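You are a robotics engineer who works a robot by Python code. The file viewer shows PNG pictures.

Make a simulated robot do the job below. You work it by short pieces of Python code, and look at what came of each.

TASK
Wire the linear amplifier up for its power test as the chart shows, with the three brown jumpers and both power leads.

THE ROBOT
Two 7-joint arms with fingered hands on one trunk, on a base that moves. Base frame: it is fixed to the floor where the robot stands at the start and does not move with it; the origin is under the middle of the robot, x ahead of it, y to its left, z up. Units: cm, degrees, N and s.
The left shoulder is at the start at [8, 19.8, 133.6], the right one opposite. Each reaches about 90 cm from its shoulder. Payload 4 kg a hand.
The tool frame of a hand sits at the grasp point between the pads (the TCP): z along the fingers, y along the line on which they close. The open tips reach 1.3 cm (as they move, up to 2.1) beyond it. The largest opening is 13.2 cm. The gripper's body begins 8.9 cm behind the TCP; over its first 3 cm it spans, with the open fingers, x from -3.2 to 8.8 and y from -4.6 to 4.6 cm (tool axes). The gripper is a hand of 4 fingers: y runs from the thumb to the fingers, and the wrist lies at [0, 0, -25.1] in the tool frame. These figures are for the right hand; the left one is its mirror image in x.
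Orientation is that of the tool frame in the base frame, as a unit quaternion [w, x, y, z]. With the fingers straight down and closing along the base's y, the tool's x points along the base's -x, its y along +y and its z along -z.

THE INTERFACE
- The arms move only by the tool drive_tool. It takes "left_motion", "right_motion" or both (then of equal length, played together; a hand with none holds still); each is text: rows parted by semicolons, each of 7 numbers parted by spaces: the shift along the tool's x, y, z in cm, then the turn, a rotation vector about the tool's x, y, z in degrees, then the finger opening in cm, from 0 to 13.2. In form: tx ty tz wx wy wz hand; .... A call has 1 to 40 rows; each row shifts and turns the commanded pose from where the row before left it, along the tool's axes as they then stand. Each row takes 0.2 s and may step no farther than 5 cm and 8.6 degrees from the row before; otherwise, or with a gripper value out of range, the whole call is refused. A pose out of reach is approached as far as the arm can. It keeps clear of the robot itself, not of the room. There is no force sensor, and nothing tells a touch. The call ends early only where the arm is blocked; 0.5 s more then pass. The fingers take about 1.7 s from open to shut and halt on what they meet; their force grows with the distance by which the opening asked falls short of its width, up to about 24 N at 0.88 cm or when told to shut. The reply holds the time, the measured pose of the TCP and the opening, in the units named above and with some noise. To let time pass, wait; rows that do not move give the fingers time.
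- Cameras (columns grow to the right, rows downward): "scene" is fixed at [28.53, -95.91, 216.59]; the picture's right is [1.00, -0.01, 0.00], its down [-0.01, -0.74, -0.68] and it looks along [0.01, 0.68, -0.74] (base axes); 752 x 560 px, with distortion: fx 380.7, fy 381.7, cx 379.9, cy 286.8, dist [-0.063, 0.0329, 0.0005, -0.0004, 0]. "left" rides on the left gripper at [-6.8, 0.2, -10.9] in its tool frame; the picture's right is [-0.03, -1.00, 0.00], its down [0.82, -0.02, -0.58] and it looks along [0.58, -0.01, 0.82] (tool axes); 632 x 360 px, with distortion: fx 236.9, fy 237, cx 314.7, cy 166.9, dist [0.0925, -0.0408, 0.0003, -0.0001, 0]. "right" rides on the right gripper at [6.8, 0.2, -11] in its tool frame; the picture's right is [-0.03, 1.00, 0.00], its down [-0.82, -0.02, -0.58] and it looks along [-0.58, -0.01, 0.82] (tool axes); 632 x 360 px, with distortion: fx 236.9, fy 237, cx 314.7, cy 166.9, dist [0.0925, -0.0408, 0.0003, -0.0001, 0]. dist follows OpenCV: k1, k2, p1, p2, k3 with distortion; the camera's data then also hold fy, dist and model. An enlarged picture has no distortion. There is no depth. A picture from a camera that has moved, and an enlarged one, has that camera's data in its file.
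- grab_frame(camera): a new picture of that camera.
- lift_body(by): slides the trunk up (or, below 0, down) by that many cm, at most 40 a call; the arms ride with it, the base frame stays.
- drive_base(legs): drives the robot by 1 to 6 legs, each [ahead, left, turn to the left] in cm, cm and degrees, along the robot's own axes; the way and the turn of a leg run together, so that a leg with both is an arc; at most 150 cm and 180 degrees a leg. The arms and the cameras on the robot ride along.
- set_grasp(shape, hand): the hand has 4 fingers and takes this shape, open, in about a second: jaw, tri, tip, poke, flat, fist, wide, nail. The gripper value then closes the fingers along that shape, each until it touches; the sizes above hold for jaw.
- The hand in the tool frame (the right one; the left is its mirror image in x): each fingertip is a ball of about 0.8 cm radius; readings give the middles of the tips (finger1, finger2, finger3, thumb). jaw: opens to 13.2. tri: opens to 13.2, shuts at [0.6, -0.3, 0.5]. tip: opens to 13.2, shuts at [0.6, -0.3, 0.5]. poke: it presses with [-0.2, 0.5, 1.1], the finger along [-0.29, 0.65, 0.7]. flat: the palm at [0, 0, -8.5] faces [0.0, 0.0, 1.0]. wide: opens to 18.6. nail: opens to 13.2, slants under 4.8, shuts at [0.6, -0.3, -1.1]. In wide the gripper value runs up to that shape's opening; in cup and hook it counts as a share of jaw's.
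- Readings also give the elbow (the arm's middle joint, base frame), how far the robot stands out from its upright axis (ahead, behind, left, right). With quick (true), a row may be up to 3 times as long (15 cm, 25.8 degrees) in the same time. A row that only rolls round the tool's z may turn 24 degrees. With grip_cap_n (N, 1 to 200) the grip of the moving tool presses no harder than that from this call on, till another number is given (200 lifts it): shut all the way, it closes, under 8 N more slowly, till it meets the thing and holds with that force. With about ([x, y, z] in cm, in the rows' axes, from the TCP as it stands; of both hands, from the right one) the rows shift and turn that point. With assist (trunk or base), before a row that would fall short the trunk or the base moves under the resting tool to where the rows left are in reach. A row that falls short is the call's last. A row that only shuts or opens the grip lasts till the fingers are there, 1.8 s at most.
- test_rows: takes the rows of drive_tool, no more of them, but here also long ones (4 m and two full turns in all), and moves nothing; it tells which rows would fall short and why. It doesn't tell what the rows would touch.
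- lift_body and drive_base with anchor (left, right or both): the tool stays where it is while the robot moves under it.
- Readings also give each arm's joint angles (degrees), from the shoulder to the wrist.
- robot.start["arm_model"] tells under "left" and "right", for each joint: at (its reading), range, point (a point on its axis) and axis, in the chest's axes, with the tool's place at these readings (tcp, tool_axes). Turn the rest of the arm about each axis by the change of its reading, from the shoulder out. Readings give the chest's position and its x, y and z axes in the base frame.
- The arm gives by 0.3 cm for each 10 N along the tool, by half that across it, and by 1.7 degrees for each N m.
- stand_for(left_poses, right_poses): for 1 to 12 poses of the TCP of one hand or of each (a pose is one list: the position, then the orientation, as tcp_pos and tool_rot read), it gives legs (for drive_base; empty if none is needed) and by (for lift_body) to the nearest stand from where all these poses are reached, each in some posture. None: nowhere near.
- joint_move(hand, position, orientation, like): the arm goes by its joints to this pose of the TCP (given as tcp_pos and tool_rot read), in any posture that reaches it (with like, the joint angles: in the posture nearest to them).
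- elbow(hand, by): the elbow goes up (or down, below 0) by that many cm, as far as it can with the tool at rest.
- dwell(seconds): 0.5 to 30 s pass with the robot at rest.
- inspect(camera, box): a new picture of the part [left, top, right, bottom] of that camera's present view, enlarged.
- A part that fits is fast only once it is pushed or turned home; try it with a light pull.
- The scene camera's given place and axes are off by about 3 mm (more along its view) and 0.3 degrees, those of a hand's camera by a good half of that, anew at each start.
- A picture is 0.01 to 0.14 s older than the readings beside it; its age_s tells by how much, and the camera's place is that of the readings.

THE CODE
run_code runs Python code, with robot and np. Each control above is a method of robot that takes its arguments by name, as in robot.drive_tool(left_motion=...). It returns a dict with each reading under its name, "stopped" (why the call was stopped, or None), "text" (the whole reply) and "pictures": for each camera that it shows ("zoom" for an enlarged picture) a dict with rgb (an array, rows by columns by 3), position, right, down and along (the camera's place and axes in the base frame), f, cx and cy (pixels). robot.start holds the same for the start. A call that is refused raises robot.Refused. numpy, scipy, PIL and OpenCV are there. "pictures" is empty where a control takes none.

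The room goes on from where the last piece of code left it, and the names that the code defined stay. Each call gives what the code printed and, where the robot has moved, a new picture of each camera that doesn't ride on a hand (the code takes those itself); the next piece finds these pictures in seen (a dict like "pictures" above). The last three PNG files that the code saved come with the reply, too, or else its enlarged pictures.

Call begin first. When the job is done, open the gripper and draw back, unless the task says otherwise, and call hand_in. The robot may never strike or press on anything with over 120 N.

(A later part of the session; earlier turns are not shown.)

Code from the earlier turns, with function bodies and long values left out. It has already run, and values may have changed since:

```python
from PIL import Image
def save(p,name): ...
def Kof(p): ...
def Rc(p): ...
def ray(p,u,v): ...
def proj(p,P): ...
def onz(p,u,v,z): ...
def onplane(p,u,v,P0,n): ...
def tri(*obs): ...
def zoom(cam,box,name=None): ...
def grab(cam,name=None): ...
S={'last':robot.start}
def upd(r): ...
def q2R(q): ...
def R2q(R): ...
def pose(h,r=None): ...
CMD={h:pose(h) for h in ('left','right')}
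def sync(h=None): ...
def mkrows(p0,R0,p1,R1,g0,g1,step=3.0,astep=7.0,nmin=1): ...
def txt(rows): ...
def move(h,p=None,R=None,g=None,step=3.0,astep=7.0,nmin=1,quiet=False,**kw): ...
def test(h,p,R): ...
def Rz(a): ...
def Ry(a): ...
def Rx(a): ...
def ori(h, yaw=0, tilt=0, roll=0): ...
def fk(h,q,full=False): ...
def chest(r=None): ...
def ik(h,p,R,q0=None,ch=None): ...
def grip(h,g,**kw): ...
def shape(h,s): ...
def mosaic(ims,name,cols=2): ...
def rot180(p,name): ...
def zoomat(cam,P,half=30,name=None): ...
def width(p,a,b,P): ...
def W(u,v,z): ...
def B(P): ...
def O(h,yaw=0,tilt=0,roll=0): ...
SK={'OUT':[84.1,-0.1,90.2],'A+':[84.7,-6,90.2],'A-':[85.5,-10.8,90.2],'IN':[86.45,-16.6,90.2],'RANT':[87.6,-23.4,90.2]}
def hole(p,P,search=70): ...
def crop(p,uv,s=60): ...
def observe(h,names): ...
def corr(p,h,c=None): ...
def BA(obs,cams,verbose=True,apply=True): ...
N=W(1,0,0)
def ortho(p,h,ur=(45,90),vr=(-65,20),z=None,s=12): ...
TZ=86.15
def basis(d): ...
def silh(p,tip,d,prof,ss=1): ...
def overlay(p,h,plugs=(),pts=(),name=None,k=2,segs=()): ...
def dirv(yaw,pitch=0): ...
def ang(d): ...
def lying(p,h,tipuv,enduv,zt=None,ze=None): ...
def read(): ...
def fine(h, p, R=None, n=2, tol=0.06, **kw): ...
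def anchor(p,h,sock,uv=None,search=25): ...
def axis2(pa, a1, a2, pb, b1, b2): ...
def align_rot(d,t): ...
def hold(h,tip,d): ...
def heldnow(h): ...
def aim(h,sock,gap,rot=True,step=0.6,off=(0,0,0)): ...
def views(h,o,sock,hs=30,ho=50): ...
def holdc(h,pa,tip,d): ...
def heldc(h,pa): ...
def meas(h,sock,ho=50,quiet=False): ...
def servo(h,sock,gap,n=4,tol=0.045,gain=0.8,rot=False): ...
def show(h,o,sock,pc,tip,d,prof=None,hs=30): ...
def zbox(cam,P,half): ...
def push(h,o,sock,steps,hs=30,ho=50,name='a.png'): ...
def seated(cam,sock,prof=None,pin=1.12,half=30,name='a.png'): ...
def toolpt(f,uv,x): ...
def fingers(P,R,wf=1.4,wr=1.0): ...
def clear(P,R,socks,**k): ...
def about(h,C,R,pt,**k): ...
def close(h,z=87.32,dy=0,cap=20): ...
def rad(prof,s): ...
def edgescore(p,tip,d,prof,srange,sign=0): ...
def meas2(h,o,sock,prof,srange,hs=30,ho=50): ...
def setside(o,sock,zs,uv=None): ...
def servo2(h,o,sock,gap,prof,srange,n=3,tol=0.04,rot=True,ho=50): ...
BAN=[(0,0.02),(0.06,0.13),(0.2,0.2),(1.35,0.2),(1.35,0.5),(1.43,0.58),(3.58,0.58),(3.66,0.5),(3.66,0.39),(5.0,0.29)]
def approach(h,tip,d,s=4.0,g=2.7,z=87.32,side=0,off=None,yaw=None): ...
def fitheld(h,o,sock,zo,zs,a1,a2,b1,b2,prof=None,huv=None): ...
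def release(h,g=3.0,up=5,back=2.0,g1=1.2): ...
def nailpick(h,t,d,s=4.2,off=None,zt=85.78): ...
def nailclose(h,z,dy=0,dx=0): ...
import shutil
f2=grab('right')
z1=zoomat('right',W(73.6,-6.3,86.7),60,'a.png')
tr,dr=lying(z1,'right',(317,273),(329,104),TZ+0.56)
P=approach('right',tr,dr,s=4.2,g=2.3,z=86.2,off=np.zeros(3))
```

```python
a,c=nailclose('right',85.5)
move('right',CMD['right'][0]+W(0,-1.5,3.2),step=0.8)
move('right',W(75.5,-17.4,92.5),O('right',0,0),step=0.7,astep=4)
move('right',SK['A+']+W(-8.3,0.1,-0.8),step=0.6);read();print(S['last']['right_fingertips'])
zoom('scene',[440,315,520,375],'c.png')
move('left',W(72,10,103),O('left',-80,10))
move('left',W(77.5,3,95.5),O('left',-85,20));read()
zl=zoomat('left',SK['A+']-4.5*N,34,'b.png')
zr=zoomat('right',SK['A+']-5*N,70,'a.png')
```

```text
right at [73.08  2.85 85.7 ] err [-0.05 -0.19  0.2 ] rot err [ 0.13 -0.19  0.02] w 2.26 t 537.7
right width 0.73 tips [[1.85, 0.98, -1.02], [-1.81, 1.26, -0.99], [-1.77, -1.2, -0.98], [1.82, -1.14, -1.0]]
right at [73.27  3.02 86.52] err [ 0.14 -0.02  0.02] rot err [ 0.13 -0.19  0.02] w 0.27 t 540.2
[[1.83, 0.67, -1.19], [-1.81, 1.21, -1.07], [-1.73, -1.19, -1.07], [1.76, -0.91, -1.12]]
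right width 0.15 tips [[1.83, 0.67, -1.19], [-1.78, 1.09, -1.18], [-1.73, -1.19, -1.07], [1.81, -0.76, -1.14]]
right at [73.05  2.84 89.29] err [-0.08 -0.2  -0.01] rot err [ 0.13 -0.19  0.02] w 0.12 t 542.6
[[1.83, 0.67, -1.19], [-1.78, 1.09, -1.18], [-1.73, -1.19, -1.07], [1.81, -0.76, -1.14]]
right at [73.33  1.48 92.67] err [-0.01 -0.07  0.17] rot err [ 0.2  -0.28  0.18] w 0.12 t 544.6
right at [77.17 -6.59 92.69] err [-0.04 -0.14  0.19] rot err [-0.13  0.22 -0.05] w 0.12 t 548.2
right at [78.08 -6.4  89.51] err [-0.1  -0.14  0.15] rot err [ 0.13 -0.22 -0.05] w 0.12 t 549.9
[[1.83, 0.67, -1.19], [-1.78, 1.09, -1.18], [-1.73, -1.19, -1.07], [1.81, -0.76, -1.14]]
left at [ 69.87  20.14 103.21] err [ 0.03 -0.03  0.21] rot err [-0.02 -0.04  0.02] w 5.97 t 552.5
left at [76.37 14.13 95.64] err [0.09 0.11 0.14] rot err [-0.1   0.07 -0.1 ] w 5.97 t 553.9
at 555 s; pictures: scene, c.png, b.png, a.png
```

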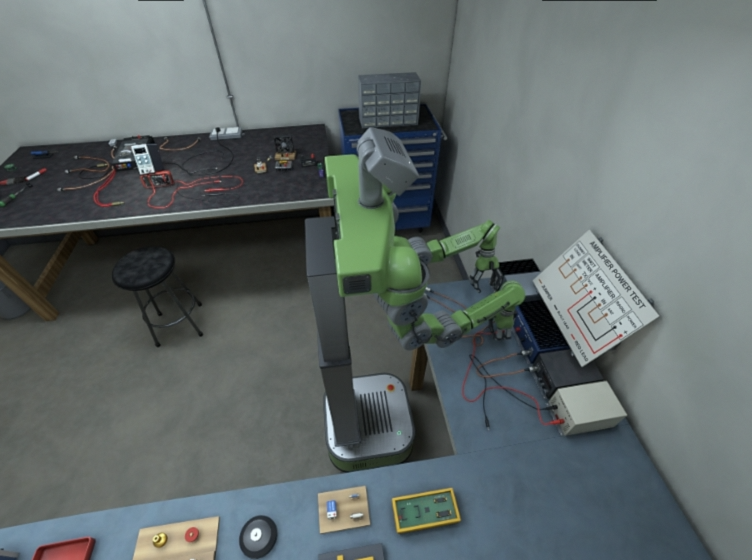

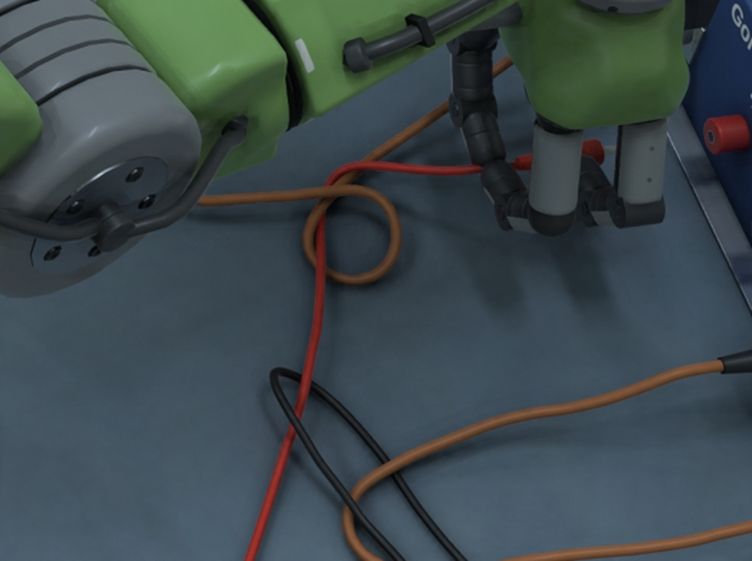

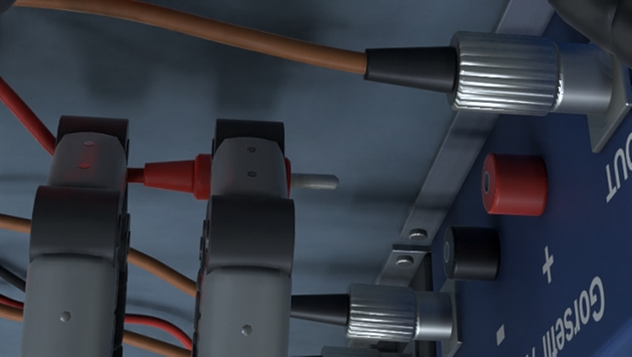

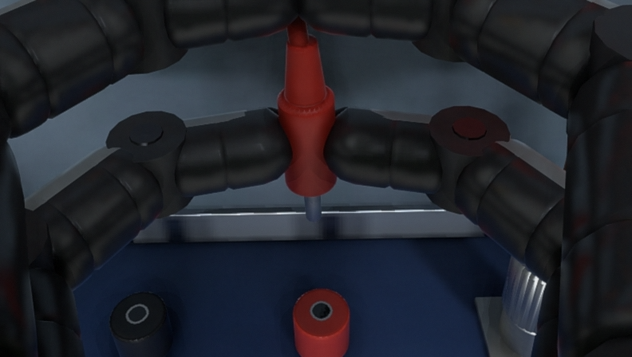

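```python
fitheld('right','left','A+',zr,zl,(314,222),(302.5,42),(339,182.5),(147,174.5),BAN,huv=(486.3,182.3))
shutil.copy('b.png','c.png')
servo2('right','left','A+',0.45,BAN,(3.1,3.55),n=2)
```

```text
right hole [321.  310.3] score 3.9 shift [0.04 0.02 0.06]
left hole [486.3 182.3] score 99 shift [0.05 0.01 0.01]
rel [-3.94 -0.13  0.15] (np.float64(1.4), np.float64(0.2))
in tool [-4.46 -0.06 -0.83]
rel [-4.06 -0.15  0.15] (np.float64(1.4), np.float64(0.2)) along -0.1 edge 6.1
rel [-0.36  0.09 -0.03] (np.float64(-0.1), np.float64(-0.2)) along -0.02 edge 9.7
rel [-0.4  -0.01 -0.12] (np.float64(-0.0), np.float64(-0.1)) along 0.0 edge 10.4
at 559 s; pictures: scene, c.png, a.png, b.png
```

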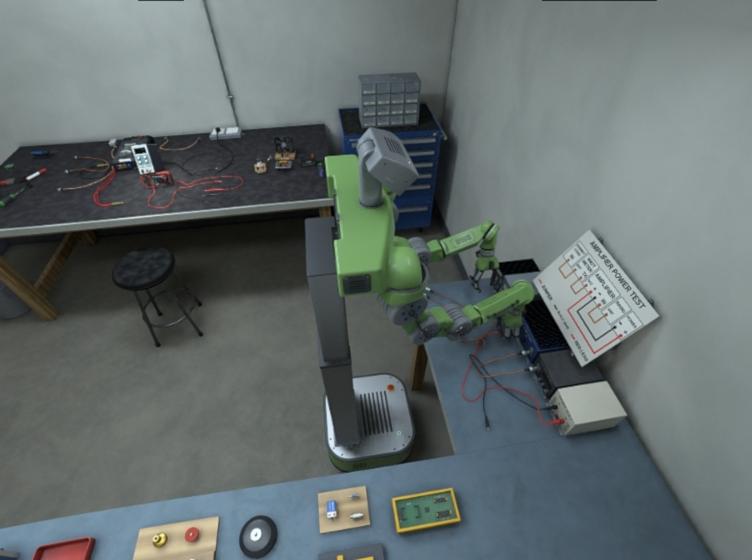

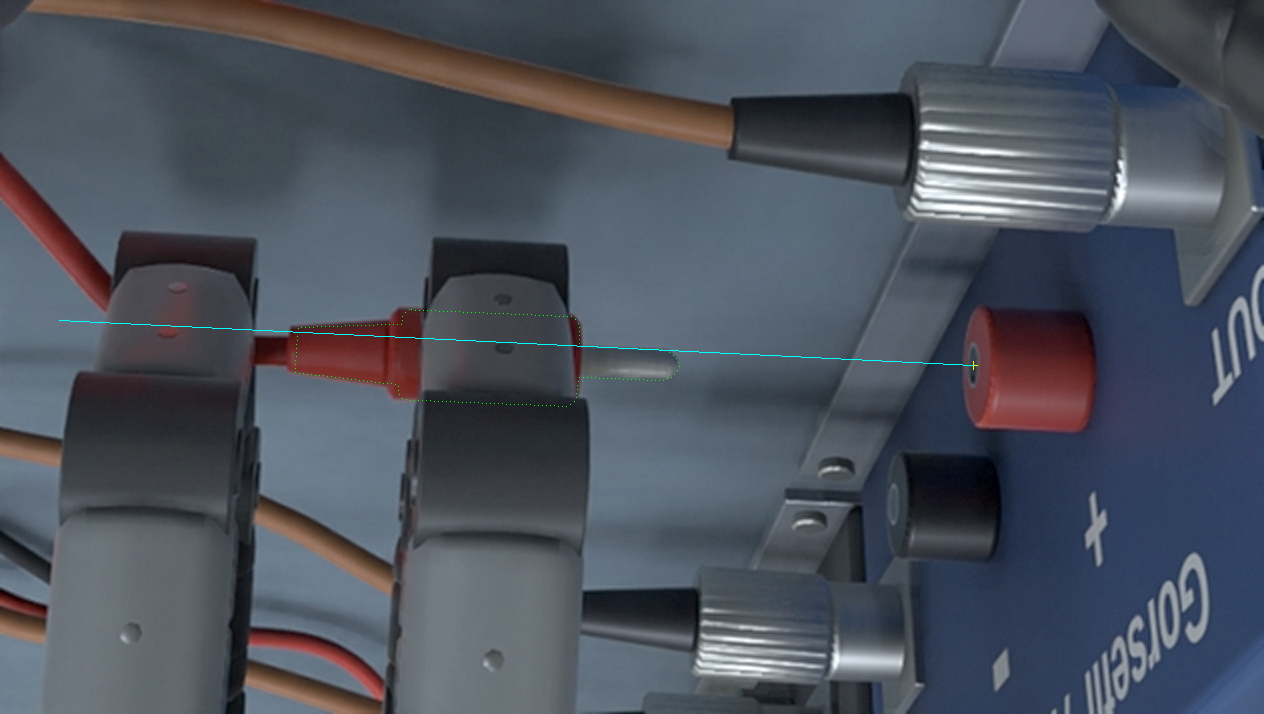

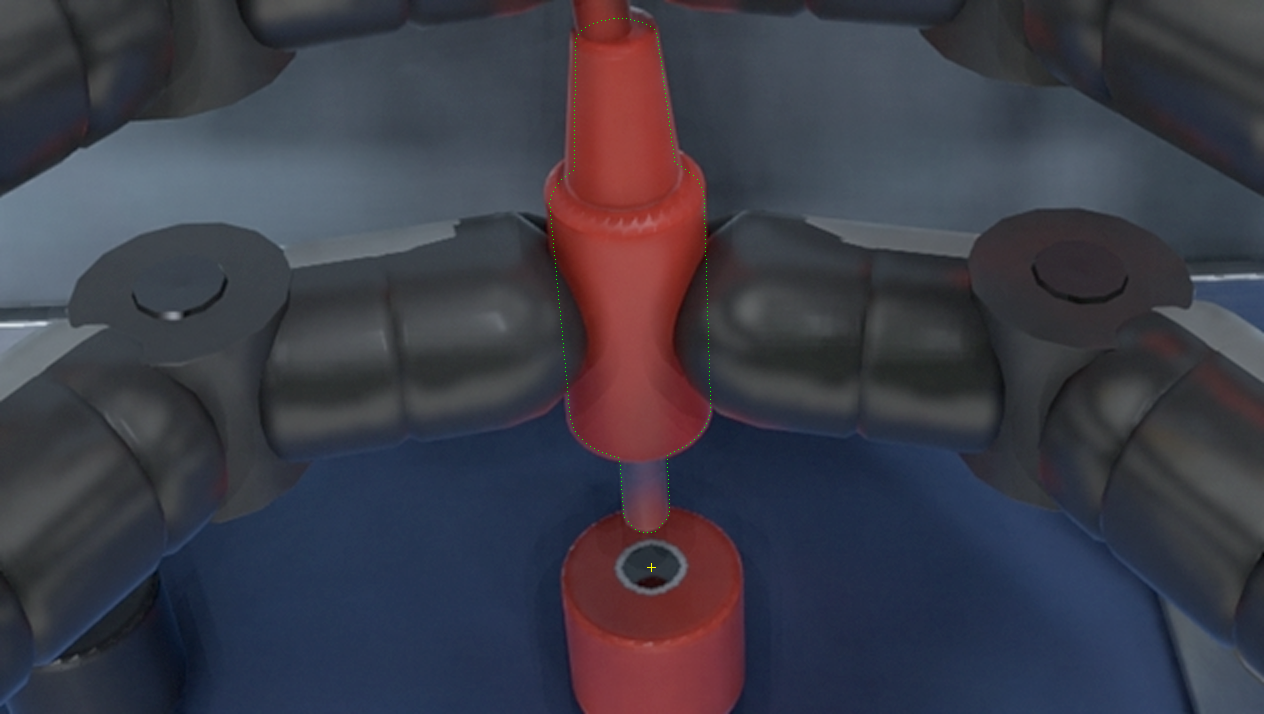

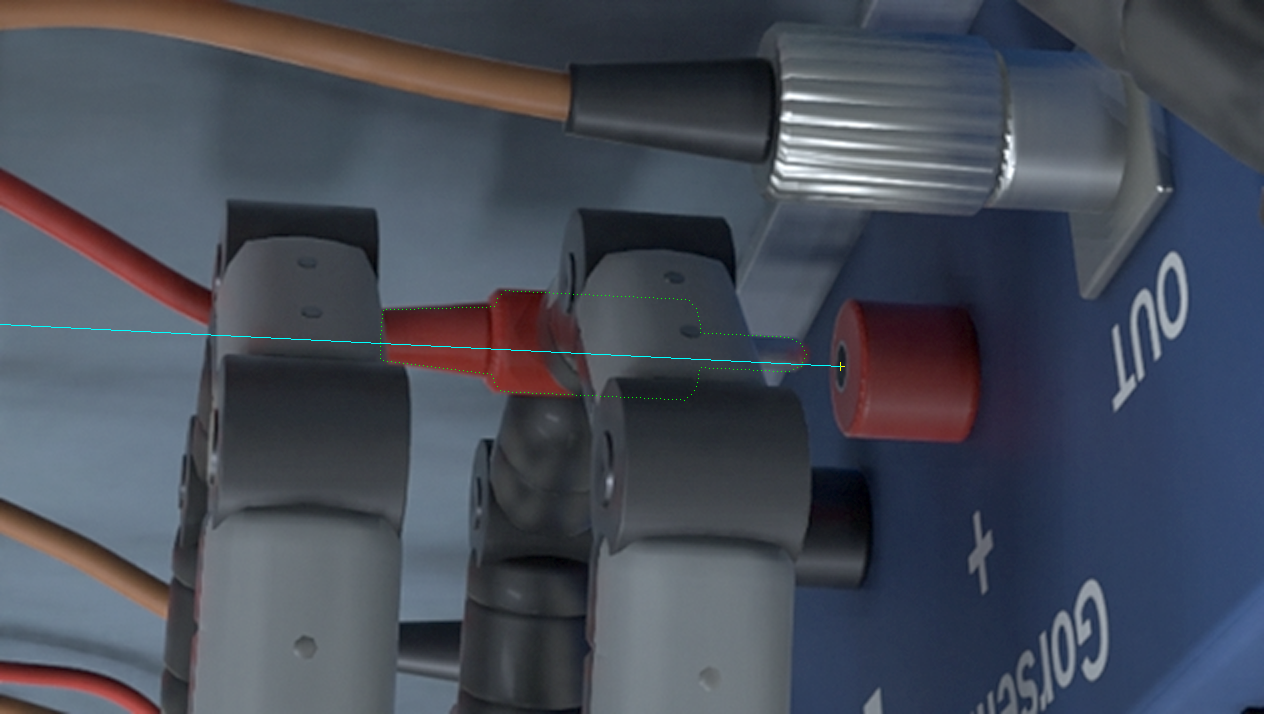

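```python
move('right',CMD['right'][0]+W(0.1,0.01,0.12),quiet=True);read()
pc,b,tip,d,rel=meas2('right','left','A+',BAN,(3.1,3.55))
if np.abs(rel[1:]).max()<0.08: push('right','left','A+',[0.5,0.5,0.5])
```

```text
rel [-0.39 -0.03 -0.02] (np.float64(-0.1), np.float64(-0.2)) along 0.03 edge 9.6
0.5 cmd-meas [ 0.2   0.33 -0.08] tcp [-4.38 -0.07 -0.71] [[1.83, 0.67, -1.19], [-1.78, 1.09, -1.18], [-1.73, -1.19, -1.07], [1.81, -0.76, -1.14]]
0.5 cmd-meas [0.28 0.02 0.01] tcp [-3.96  0.25 -0.8 ] [[1.83, 0.67, -1.19], [-1.78, 1.09, -1.18], [-1.73, -1.19, -1.07], [1.81, -0.76, -1.14]]
0.5 cmd-meas [ 0.53  0.1  -0.06] tcp [-3.71  0.17 -0.73] [[1.83, 0.67, -1.19], [-1.78, 1.09, -1.18], [-1.73, -1.19, -1.07], [1.81, -0.76, -1.14]]
at 564 s; pictures: scene, a.png
```

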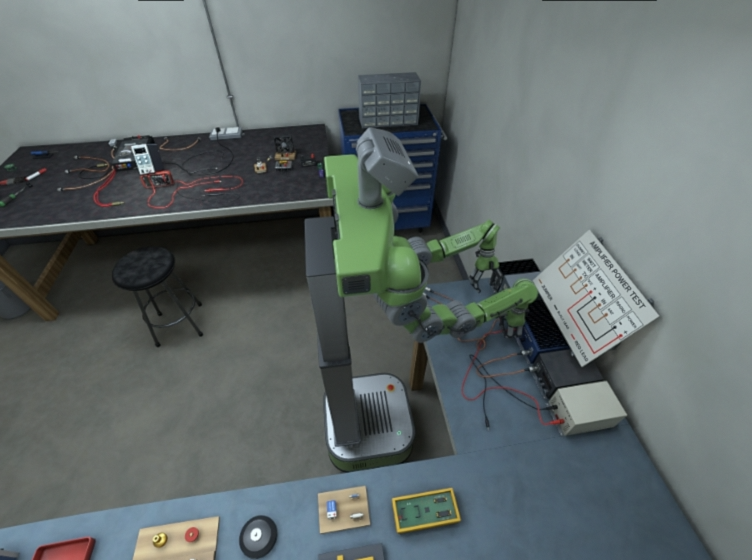

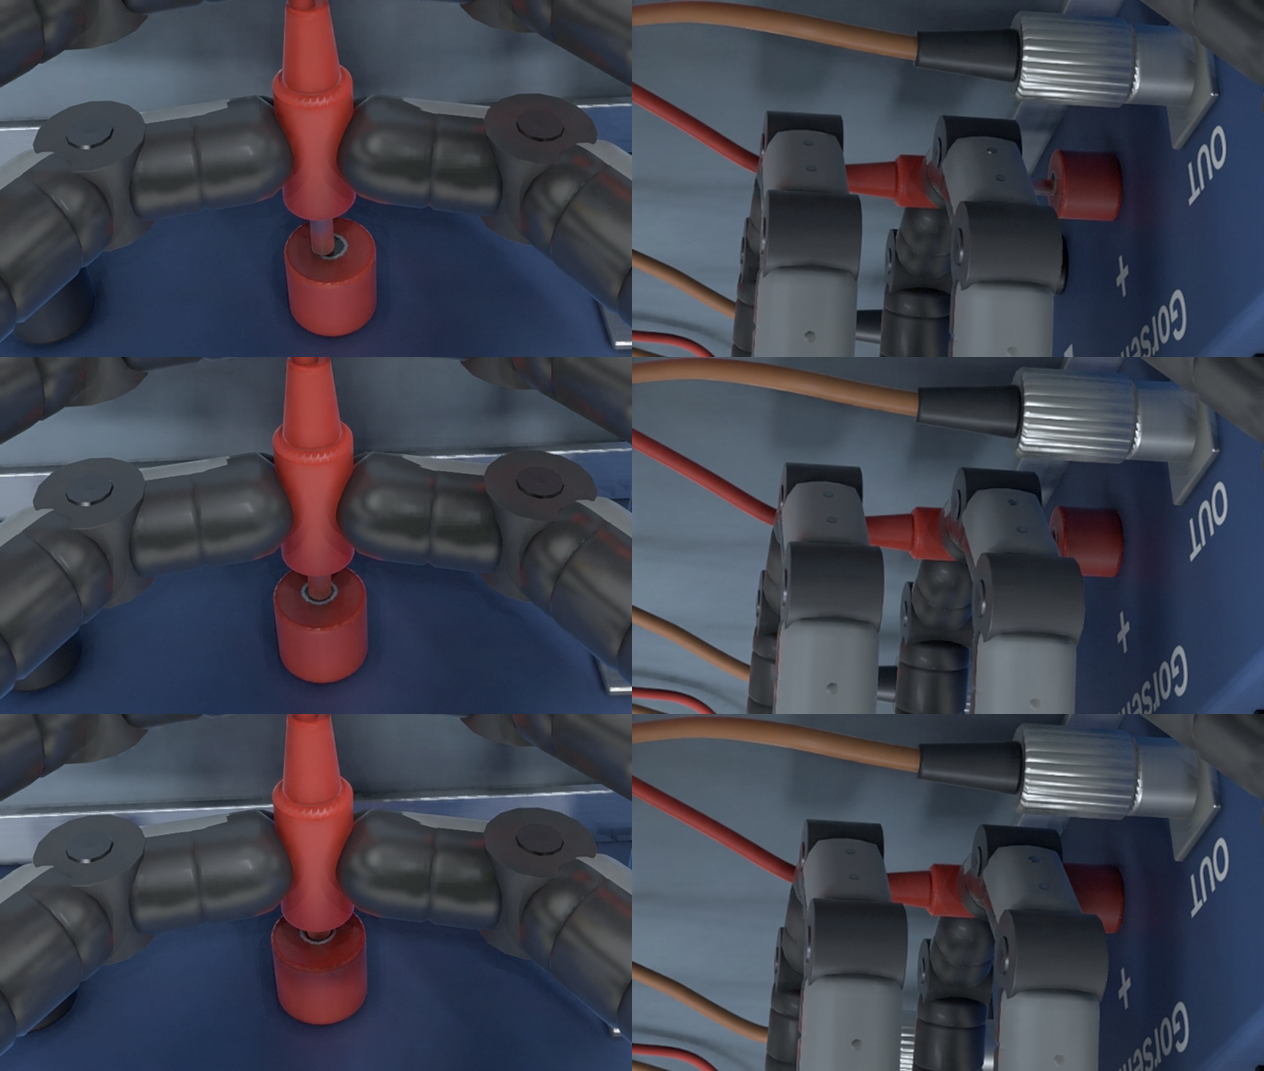

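```python
push('right','left','A+',[0.45,0.35,-0.8])
```

```text
0.45 cmd-meas [ 0.45  0.24 -0.15] tcp [-3.17  0.03 -0.64] [[1.83, 0.67, -1.19], [-1.78, 1.09, -1.18], [-1.73, -1.19, -1.07], [1.81, -0.76, -1.14]]
0.35 cmd-meas [ 0.54  0.03 -0.02] tcp [-2.91  0.24 -0.77] [[1.84, 0.61, -0.95], [-1.78, 1.09, -1.18], [-1.73, -1.19, -1.07], [1.81, -0.76, -1.14]]
-0.8 cmd-meas [-0.11  0.13  0.  ] tcp [-3.07  0.14 -0.79] [[1.84, 0.61, -0.95], [-1.78, 1.09, -1.18], [-1.78, -0.95, -1.19], [1.81, -0.76, -1.14]]
at 569 s; pictures: scene, a.png
```

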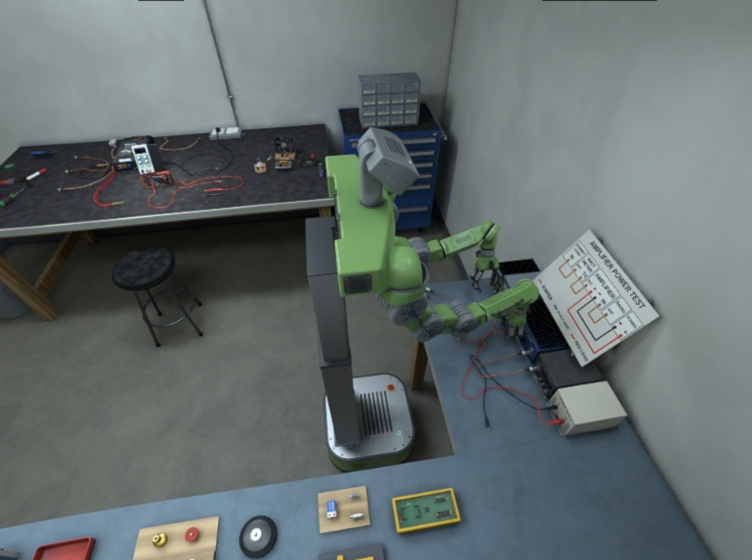

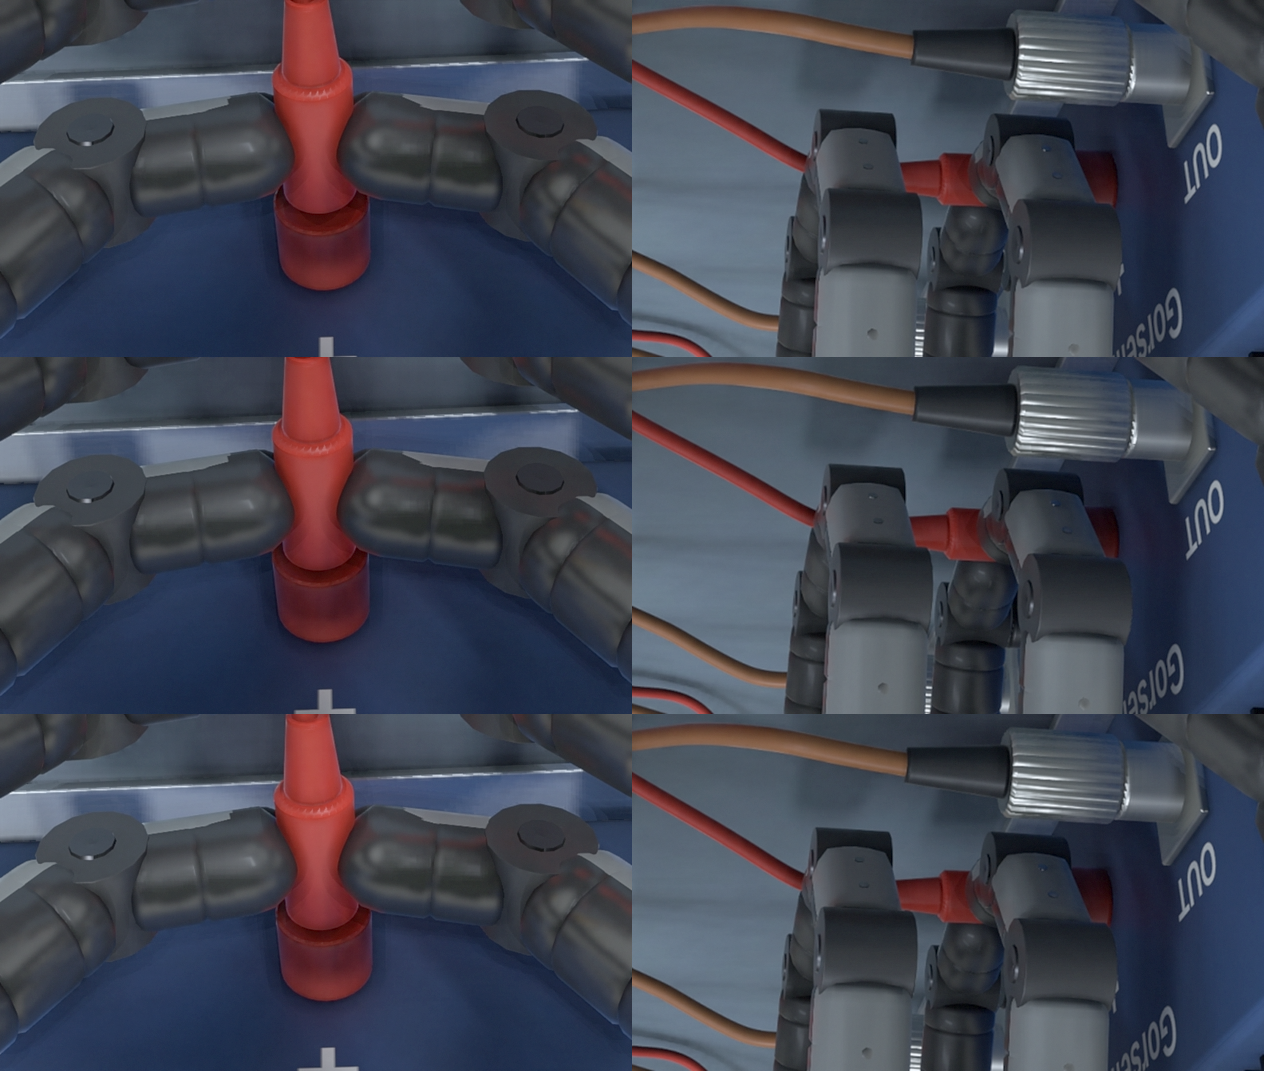

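```python
move('right',CMD['right'][0]+0.35*N,step=0.15,quiet=True)
def release_nail(h):
    grip(h,1.0,grip_cap_n=20);grip(h,1.8)
    move(h,CMD[h][0]+W(-0.3,0,2.0),step=0.5,quiet=True)
    move(h,CMD[h][0]+W(-2,0,5),step=1,quiet=True);read()
release_nail('right')
seated('left','A+',BAN,1.35,name='b.png')
move('left',W(72,10,103),O('left',-80,10))
move('right',W(64,-30,105),O('right',0,0),g=13.2);read()
f2=grab('right')
Image.fromarray(ortho(f2,'right',ur=(52,88),vr=(-60,0),s=20)).save('a.png')
print(test('right',W(61,-50,93),O('right',-92,0)))
```

```text
right width 1.07 tips [[1.85, 1.26, -1.08], [-1.82, 1.44, -0.92], [-1.81, -1.31, -1.15], [1.83, -1.27, -1.13]]
right width 1.69 tips [[1.84, 1.69, -1.11], [-1.86, 1.71, -1.08], [-1.81, -1.67, -1.05], [1.76, -1.75, -1.1]]
left at [ 69.87  20.23 102.73] err [ 0.03  0.06 -0.27] rot err [-0.16 -0.22  0.12] w 5.97 t 576.8
right at [ 67.58 -20.71 104.86] err [-0.04 -0.14 -0.14] rot err [ 0.13 -0.22  0.06] w 13.19 t 578.9
every row is in reach
right fingertips at the last pose, as now bent (base frame): [[74.5, -38.4, 92.4], [74.9, -42.0, 92.5], [60.2, -43.6, 92.5], [59.8, -40.0, 92.5]]
at 579 s; pictures: scene, b.png, a.png
```

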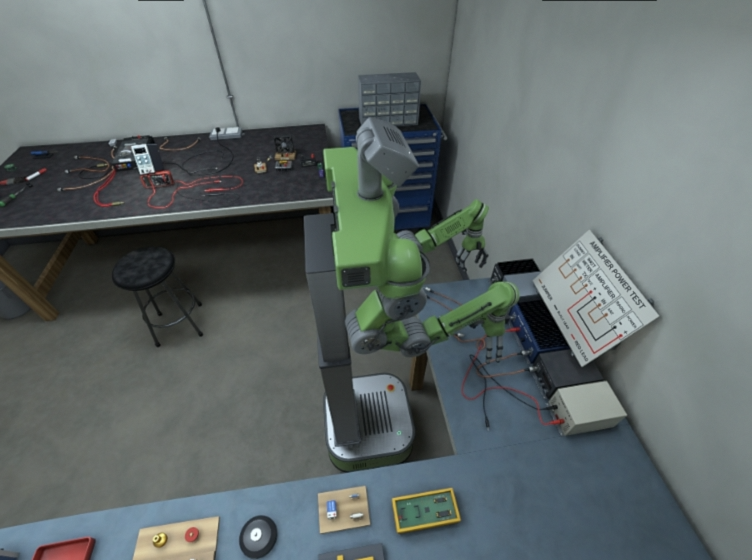

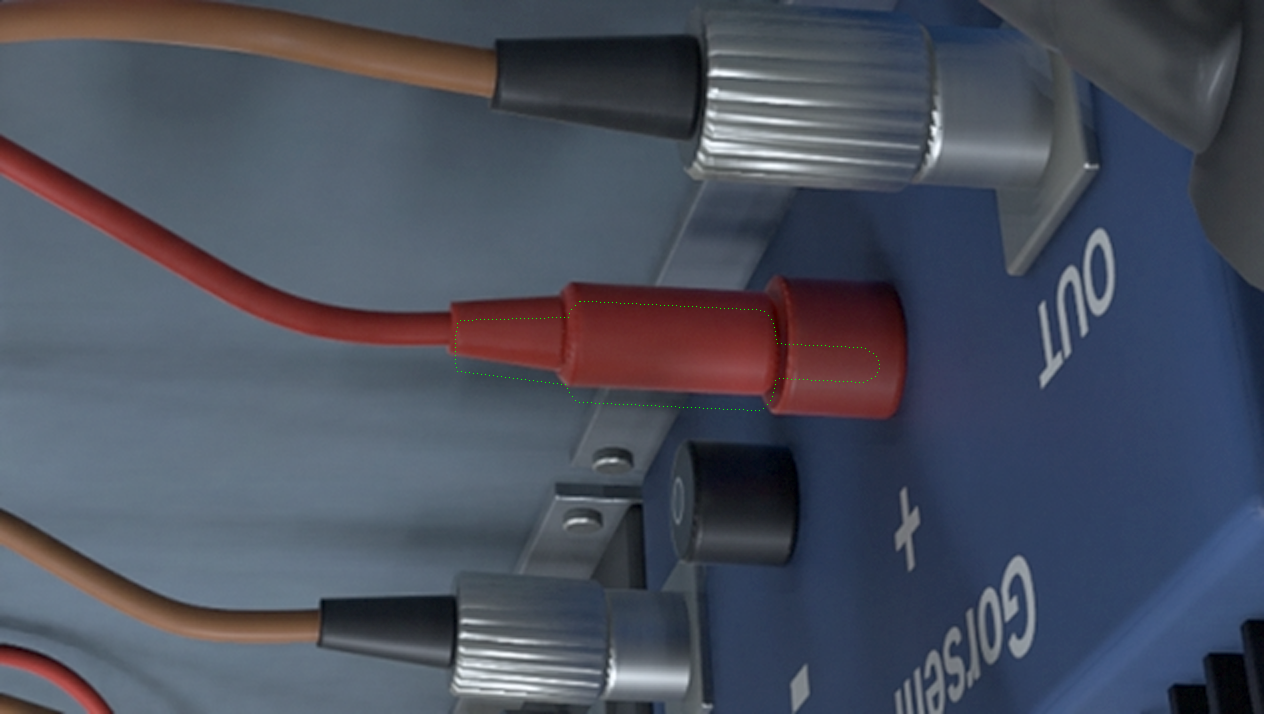

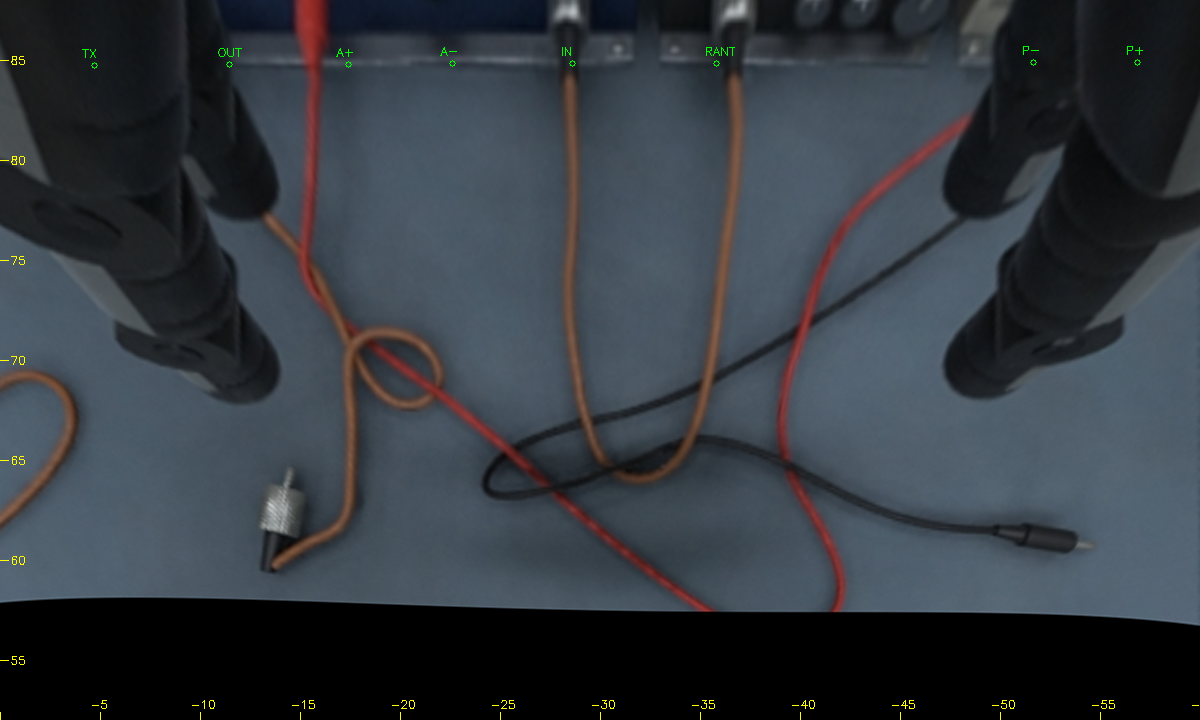

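```python
move('right',W(62,-48,99),O('right',-80,0));grip('right',3.5)
move('right',W(61.3,-50.5,93.5),O('right',-97,0));read()
z1=zoomat('right',W(61,-52,86.7),60,'a.png');print(S['last']['right_joint angles'],S['last']['right_elbow'])
```

```text
right at [ 68.05 -38.94  98.86] err [-0.16 -0.27 -0.14] rot err [ 0.16  0.03 -0.38] w 13.19 t 582.2
right width 3.47 tips [[1.74, 2.52, -1.08], [-1.76, 2.58, -1.09], [-1.87, -2.48, -1.1], [1.8, -2.59, -1.04]]
right at [ 67.59 -41.52  93.43] err [-0.29 -0.28 -0.07] rot err [ 0.32  0.   -0.15] w 3.49 t 586.0
[28.0, -11.1, 27.4, 95.6, 121.4, 146.4, 100.1] [39.55, -31.27, 110.61]
at 586 s; pictures: scene, a.png
```

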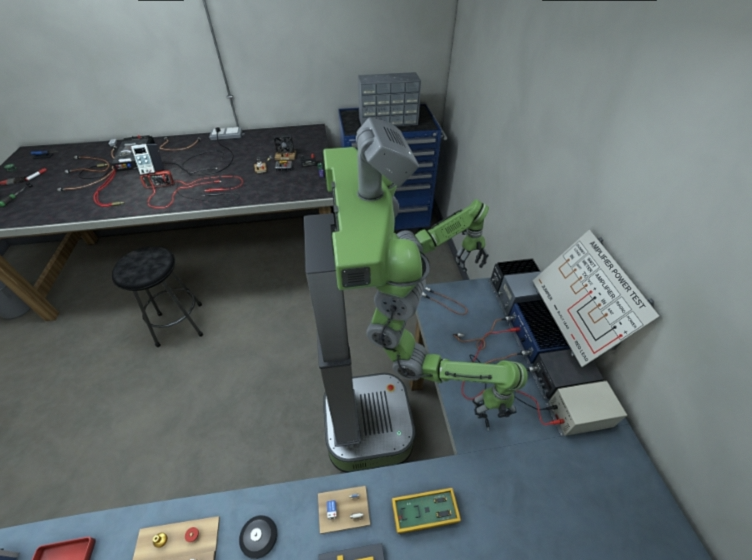

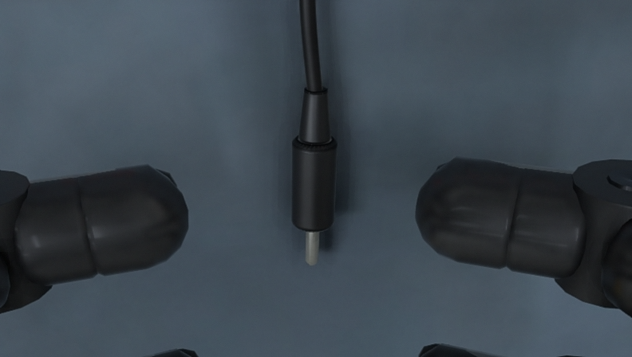

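```python
tb,db=lying(z1,'right',(311,265),(316,91),TZ+0.56)
P=approach('right',tb,db,s=4.15,g=2.3,z=86.3,off=W(-0.2,-0.2,0))
for z in (86.1,85.95,85.8):
    P[2]=z;move('right',P,quiet=True);print(z,round(pose('right')[0][2]-z,2))
zoomat('right',pose('right')[0],70,'a.png');
```

```text
tip [ 60.42 -54.46  86.71] len 5.02 yaw,pitch (np.float64(-99.6), np.float64(0.0))
right width 2.17 tips [[1.81, 1.85, -1.1], [-1.75, 1.95, -1.09], [-1.76, -1.88, -1.02], [1.76, -2.0, -1.03]]
right at [ 67.68 -41.05  86.27] err [-0.16 -0.14 -0.03] rot err [ 0.16 -0.16 -0.06] w 2.2 t 590.8
[[1.81, 1.85, -1.1], [-1.75, 1.95, -1.09], [-1.76, -1.88, -1.02], [1.76, -2.0, -1.03]]
86.1 -0.11
85.95 -0.06
85.8 0.18
at 593 s; pictures: scene, a.png
```

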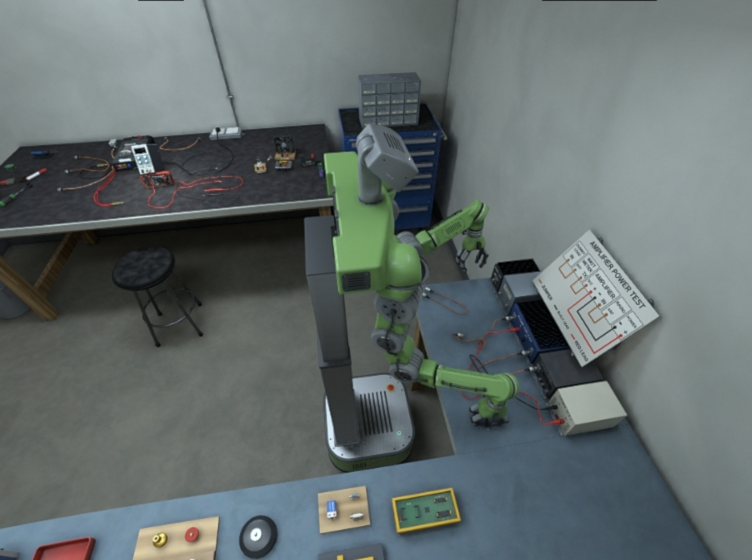

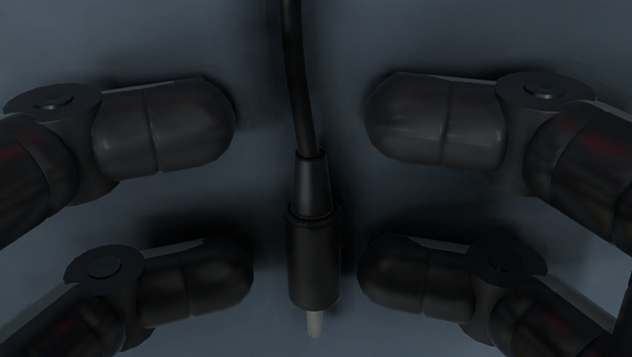

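```python
a,c=nailclose('right',85.7,dy=0.05)
ims=[c['rgb']]
for u,v,z,yaw in ((65,-48,93,-80),(73,-44,94,-45),(76,-35,94.5,-5),(75.5,-27,94,15)):
    move('right',W(u,v,z),O('right',yaw,0),step=0.9,astep=5);print(S['last']['right_fingertips'])
    if yaw>-50: ims.append(grab('right')['rgb'])
mosaic(ims,'a.png')
zoom('scene',[440,320,540,395],'b.png');
```

```text
right at [ 67.86 -41.27  85.74] err [-0.03 -0.36  0.04] rot err [ 0.16 -0.16 -0.06] w 2.2 t 593.5
right width 1.13 tips [[1.77, 1.14, -1.07], [-1.78, 1.15, -1.15], [-1.85, -1.28, -1.06], [1.83, -1.35, -1.14]]
right at [ 67.72 -41.24  86.8 ] err [-0.17 -0.33  0.1 ] rot err [ 0.24 -0.25 -0.06] w 0.26 t 596.1
[[1.79, 0.55, -1.01], [-1.81, 1.11, -1.13], [-1.88, -1.2, -1.08], [1.88, -0.97, -0.98]]
right width 0.17 tips [[1.86, 0.58, -1.14], [-1.76, 1.01, -1.16], [-1.88, -1.2, -1.08], [1.8, -0.83, -1.11]]
right at [ 67.9  -40.99  89.49] err [ 0.01 -0.08 -0.01] rot err [ 0.24 -0.25 -0.06] w 0.18 t 599.0
[[1.86, 0.58, -1.14], [-1.7, 0.96, -1.23], [-1.75, -1.12, -1.19], [1.8, -0.83, -1.11]]
right at [ 71.14 -38.54  92.89] err [-0.04 -0.3  -0.11] rot err [-0.05  0.32 -0.22] w 0.18 t 601.3
[[1.86, 0.58, -1.14], [-1.7, 0.96, -1.23], [-1.75, -1.12, -1.19], [1.8, -0.83, -1.11]]
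right at [ 78.49 -33.28  94.11] err [-0.04 -0.14  0.11] rot err [0.   0.   0.08] w 0.18 t 603.8
[[1.86, 0.58, -1.14], [-1.7, 0.96, -1.23], [-1.75, -1.12, -1.19], [1.8, -0.83, -1.11]]
right at [ 80.   -24.09  94.65] err [-0.22 -0.29  0.15] rot err [ 0.23  0.12 -0.22] w 0.18 t 606.6
[[1.86, 0.58, -1.14], [-1.7, 0.96, -1.23], [-1.75, -1.12, -1.19], [1.8, -0.83, -1.11]]
right at [ 78.28 -16.34  94.05] err [-0.3  -0.38  0.05] rot err [ 0.18  0.27 -0.13] w 0.17 t 609.3
[[1.86, 0.58, -1.14], [-1.7, 0.96, -1.23], [-1.75, -1.12, -1.19], [1.8, -0.83, -1.11]]
at 609 s; pictures: scene, a.png, b.png
```

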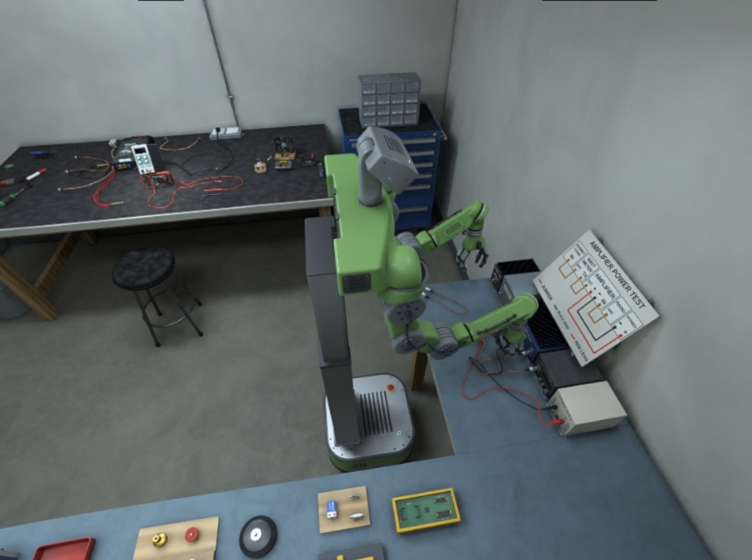

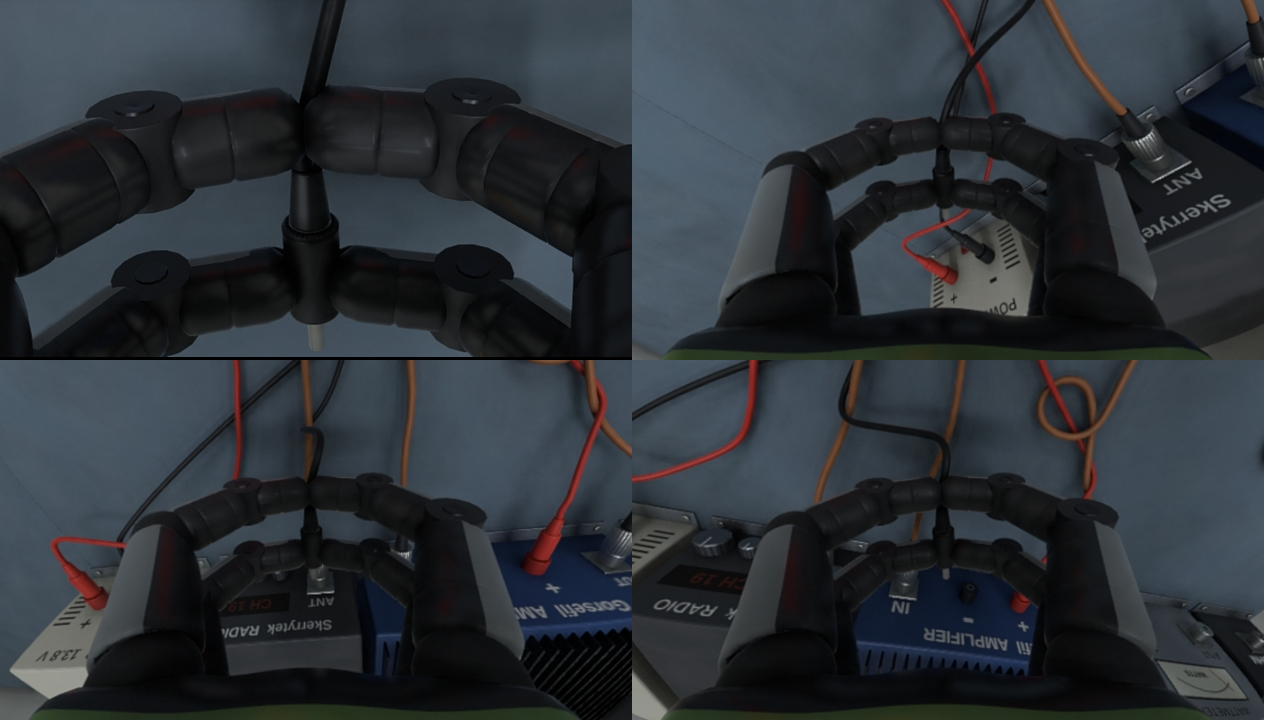

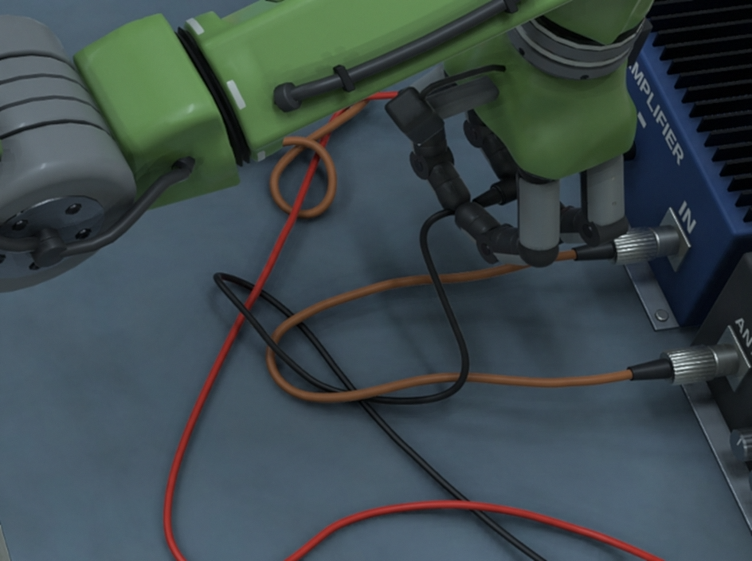

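```python
move('right',SK['A-']+W(-8.3,0.3,2.5),O('right',0,0),step=0.6)
move('right',SK['A-']+W(-8.1,0.3,-0.75),step=0.6);read();print(S['last']['right_fingertips'])
move('left',W(77.5,-2,96),O('left',-85,18));read()
zl=zoomat('left',SK['A-']-4.5*N,34,'b.png')
zr=zoomat('right',SK['A-']-5*N,70,'a.png')
```

```text
right at [ 78.76 -11.38  92.67] err [-0.17 -0.19  0.03] rot err [ 0.22  0.13 -0.05] w 0.18 t 611.4
right at [ 79.14 -11.41  89.63] err [ 0.02 -0.25  0.24] rot err [ 0.22  0.13 -0.05] w 0.18 t 613.0
[[1.86, 0.58, -1.14], [-1.7, 0.96, -1.23], [-1.75, -1.12, -1.19], [1.8, -0.83, -1.11]]
left at [76.88  8.84 96.06] err [-0.11 -0.23  0.06] rot err [ 0.14 -0.02  0.05] w 5.97 t 615.6
at 616 s; pictures: scene, b.png, a.png
```

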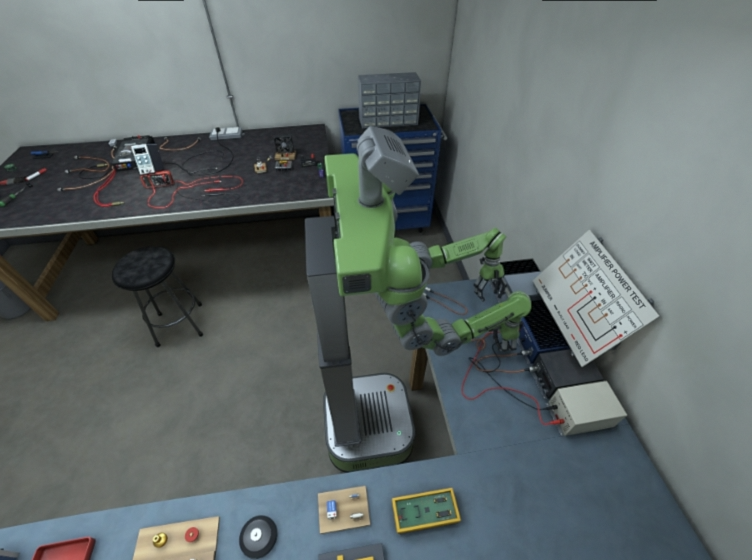

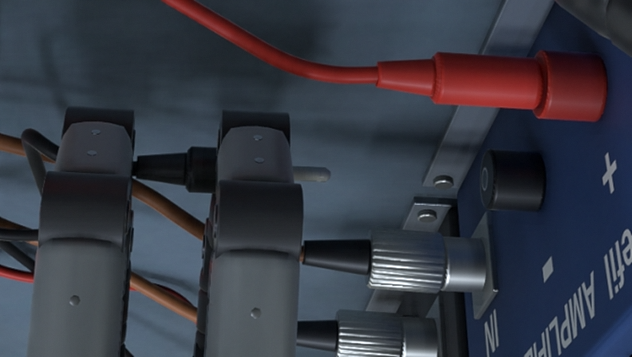

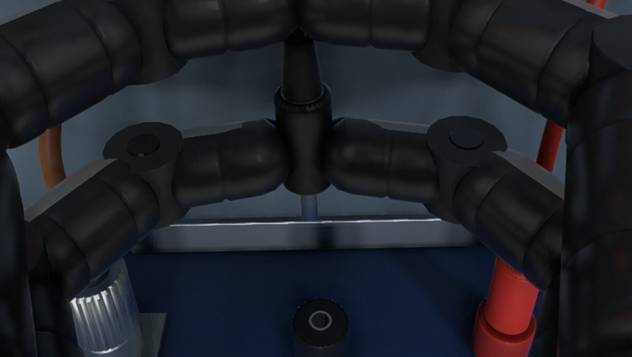

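```python
fitheld('right','left','A-',zr,zl,(310,222),(299.5,42),(331,175),(140,167),BAN,huv=(484.3,179))
shutil.copy('b.png','c.png')
servo2('right','left','A-',0.45,BAN,(3.1,3.55),n=2)
```

```text
right hole [320.1 319.9] score 3.6 shift [-0.04  0.05 -0.06]
left hole [484.3 179. ] score 99 shift [ 0.08 -0.02  0.1 ]
rel [-4.08 -0.19  0.03] (np.float64(1.0), np.float64(-0.2))
in tool [-4.23 -0.11 -0.73]
rel [-3.93 -0.24  0.01] (np.float64(1.0), np.float64(-0.2)) along 0.14 edge 9.2
rel [-0.64  0.12  0.15] (np.float64(-0.1), np.float64(-0.0)) along 0.11 edge 15.3
rel [-0.4   0.02  0.02] (np.float64(-0.1), np.float64(0.1)) along 0.02 edge 16.2
at 619 s; pictures: scene, c.png, a.png, b.png
```

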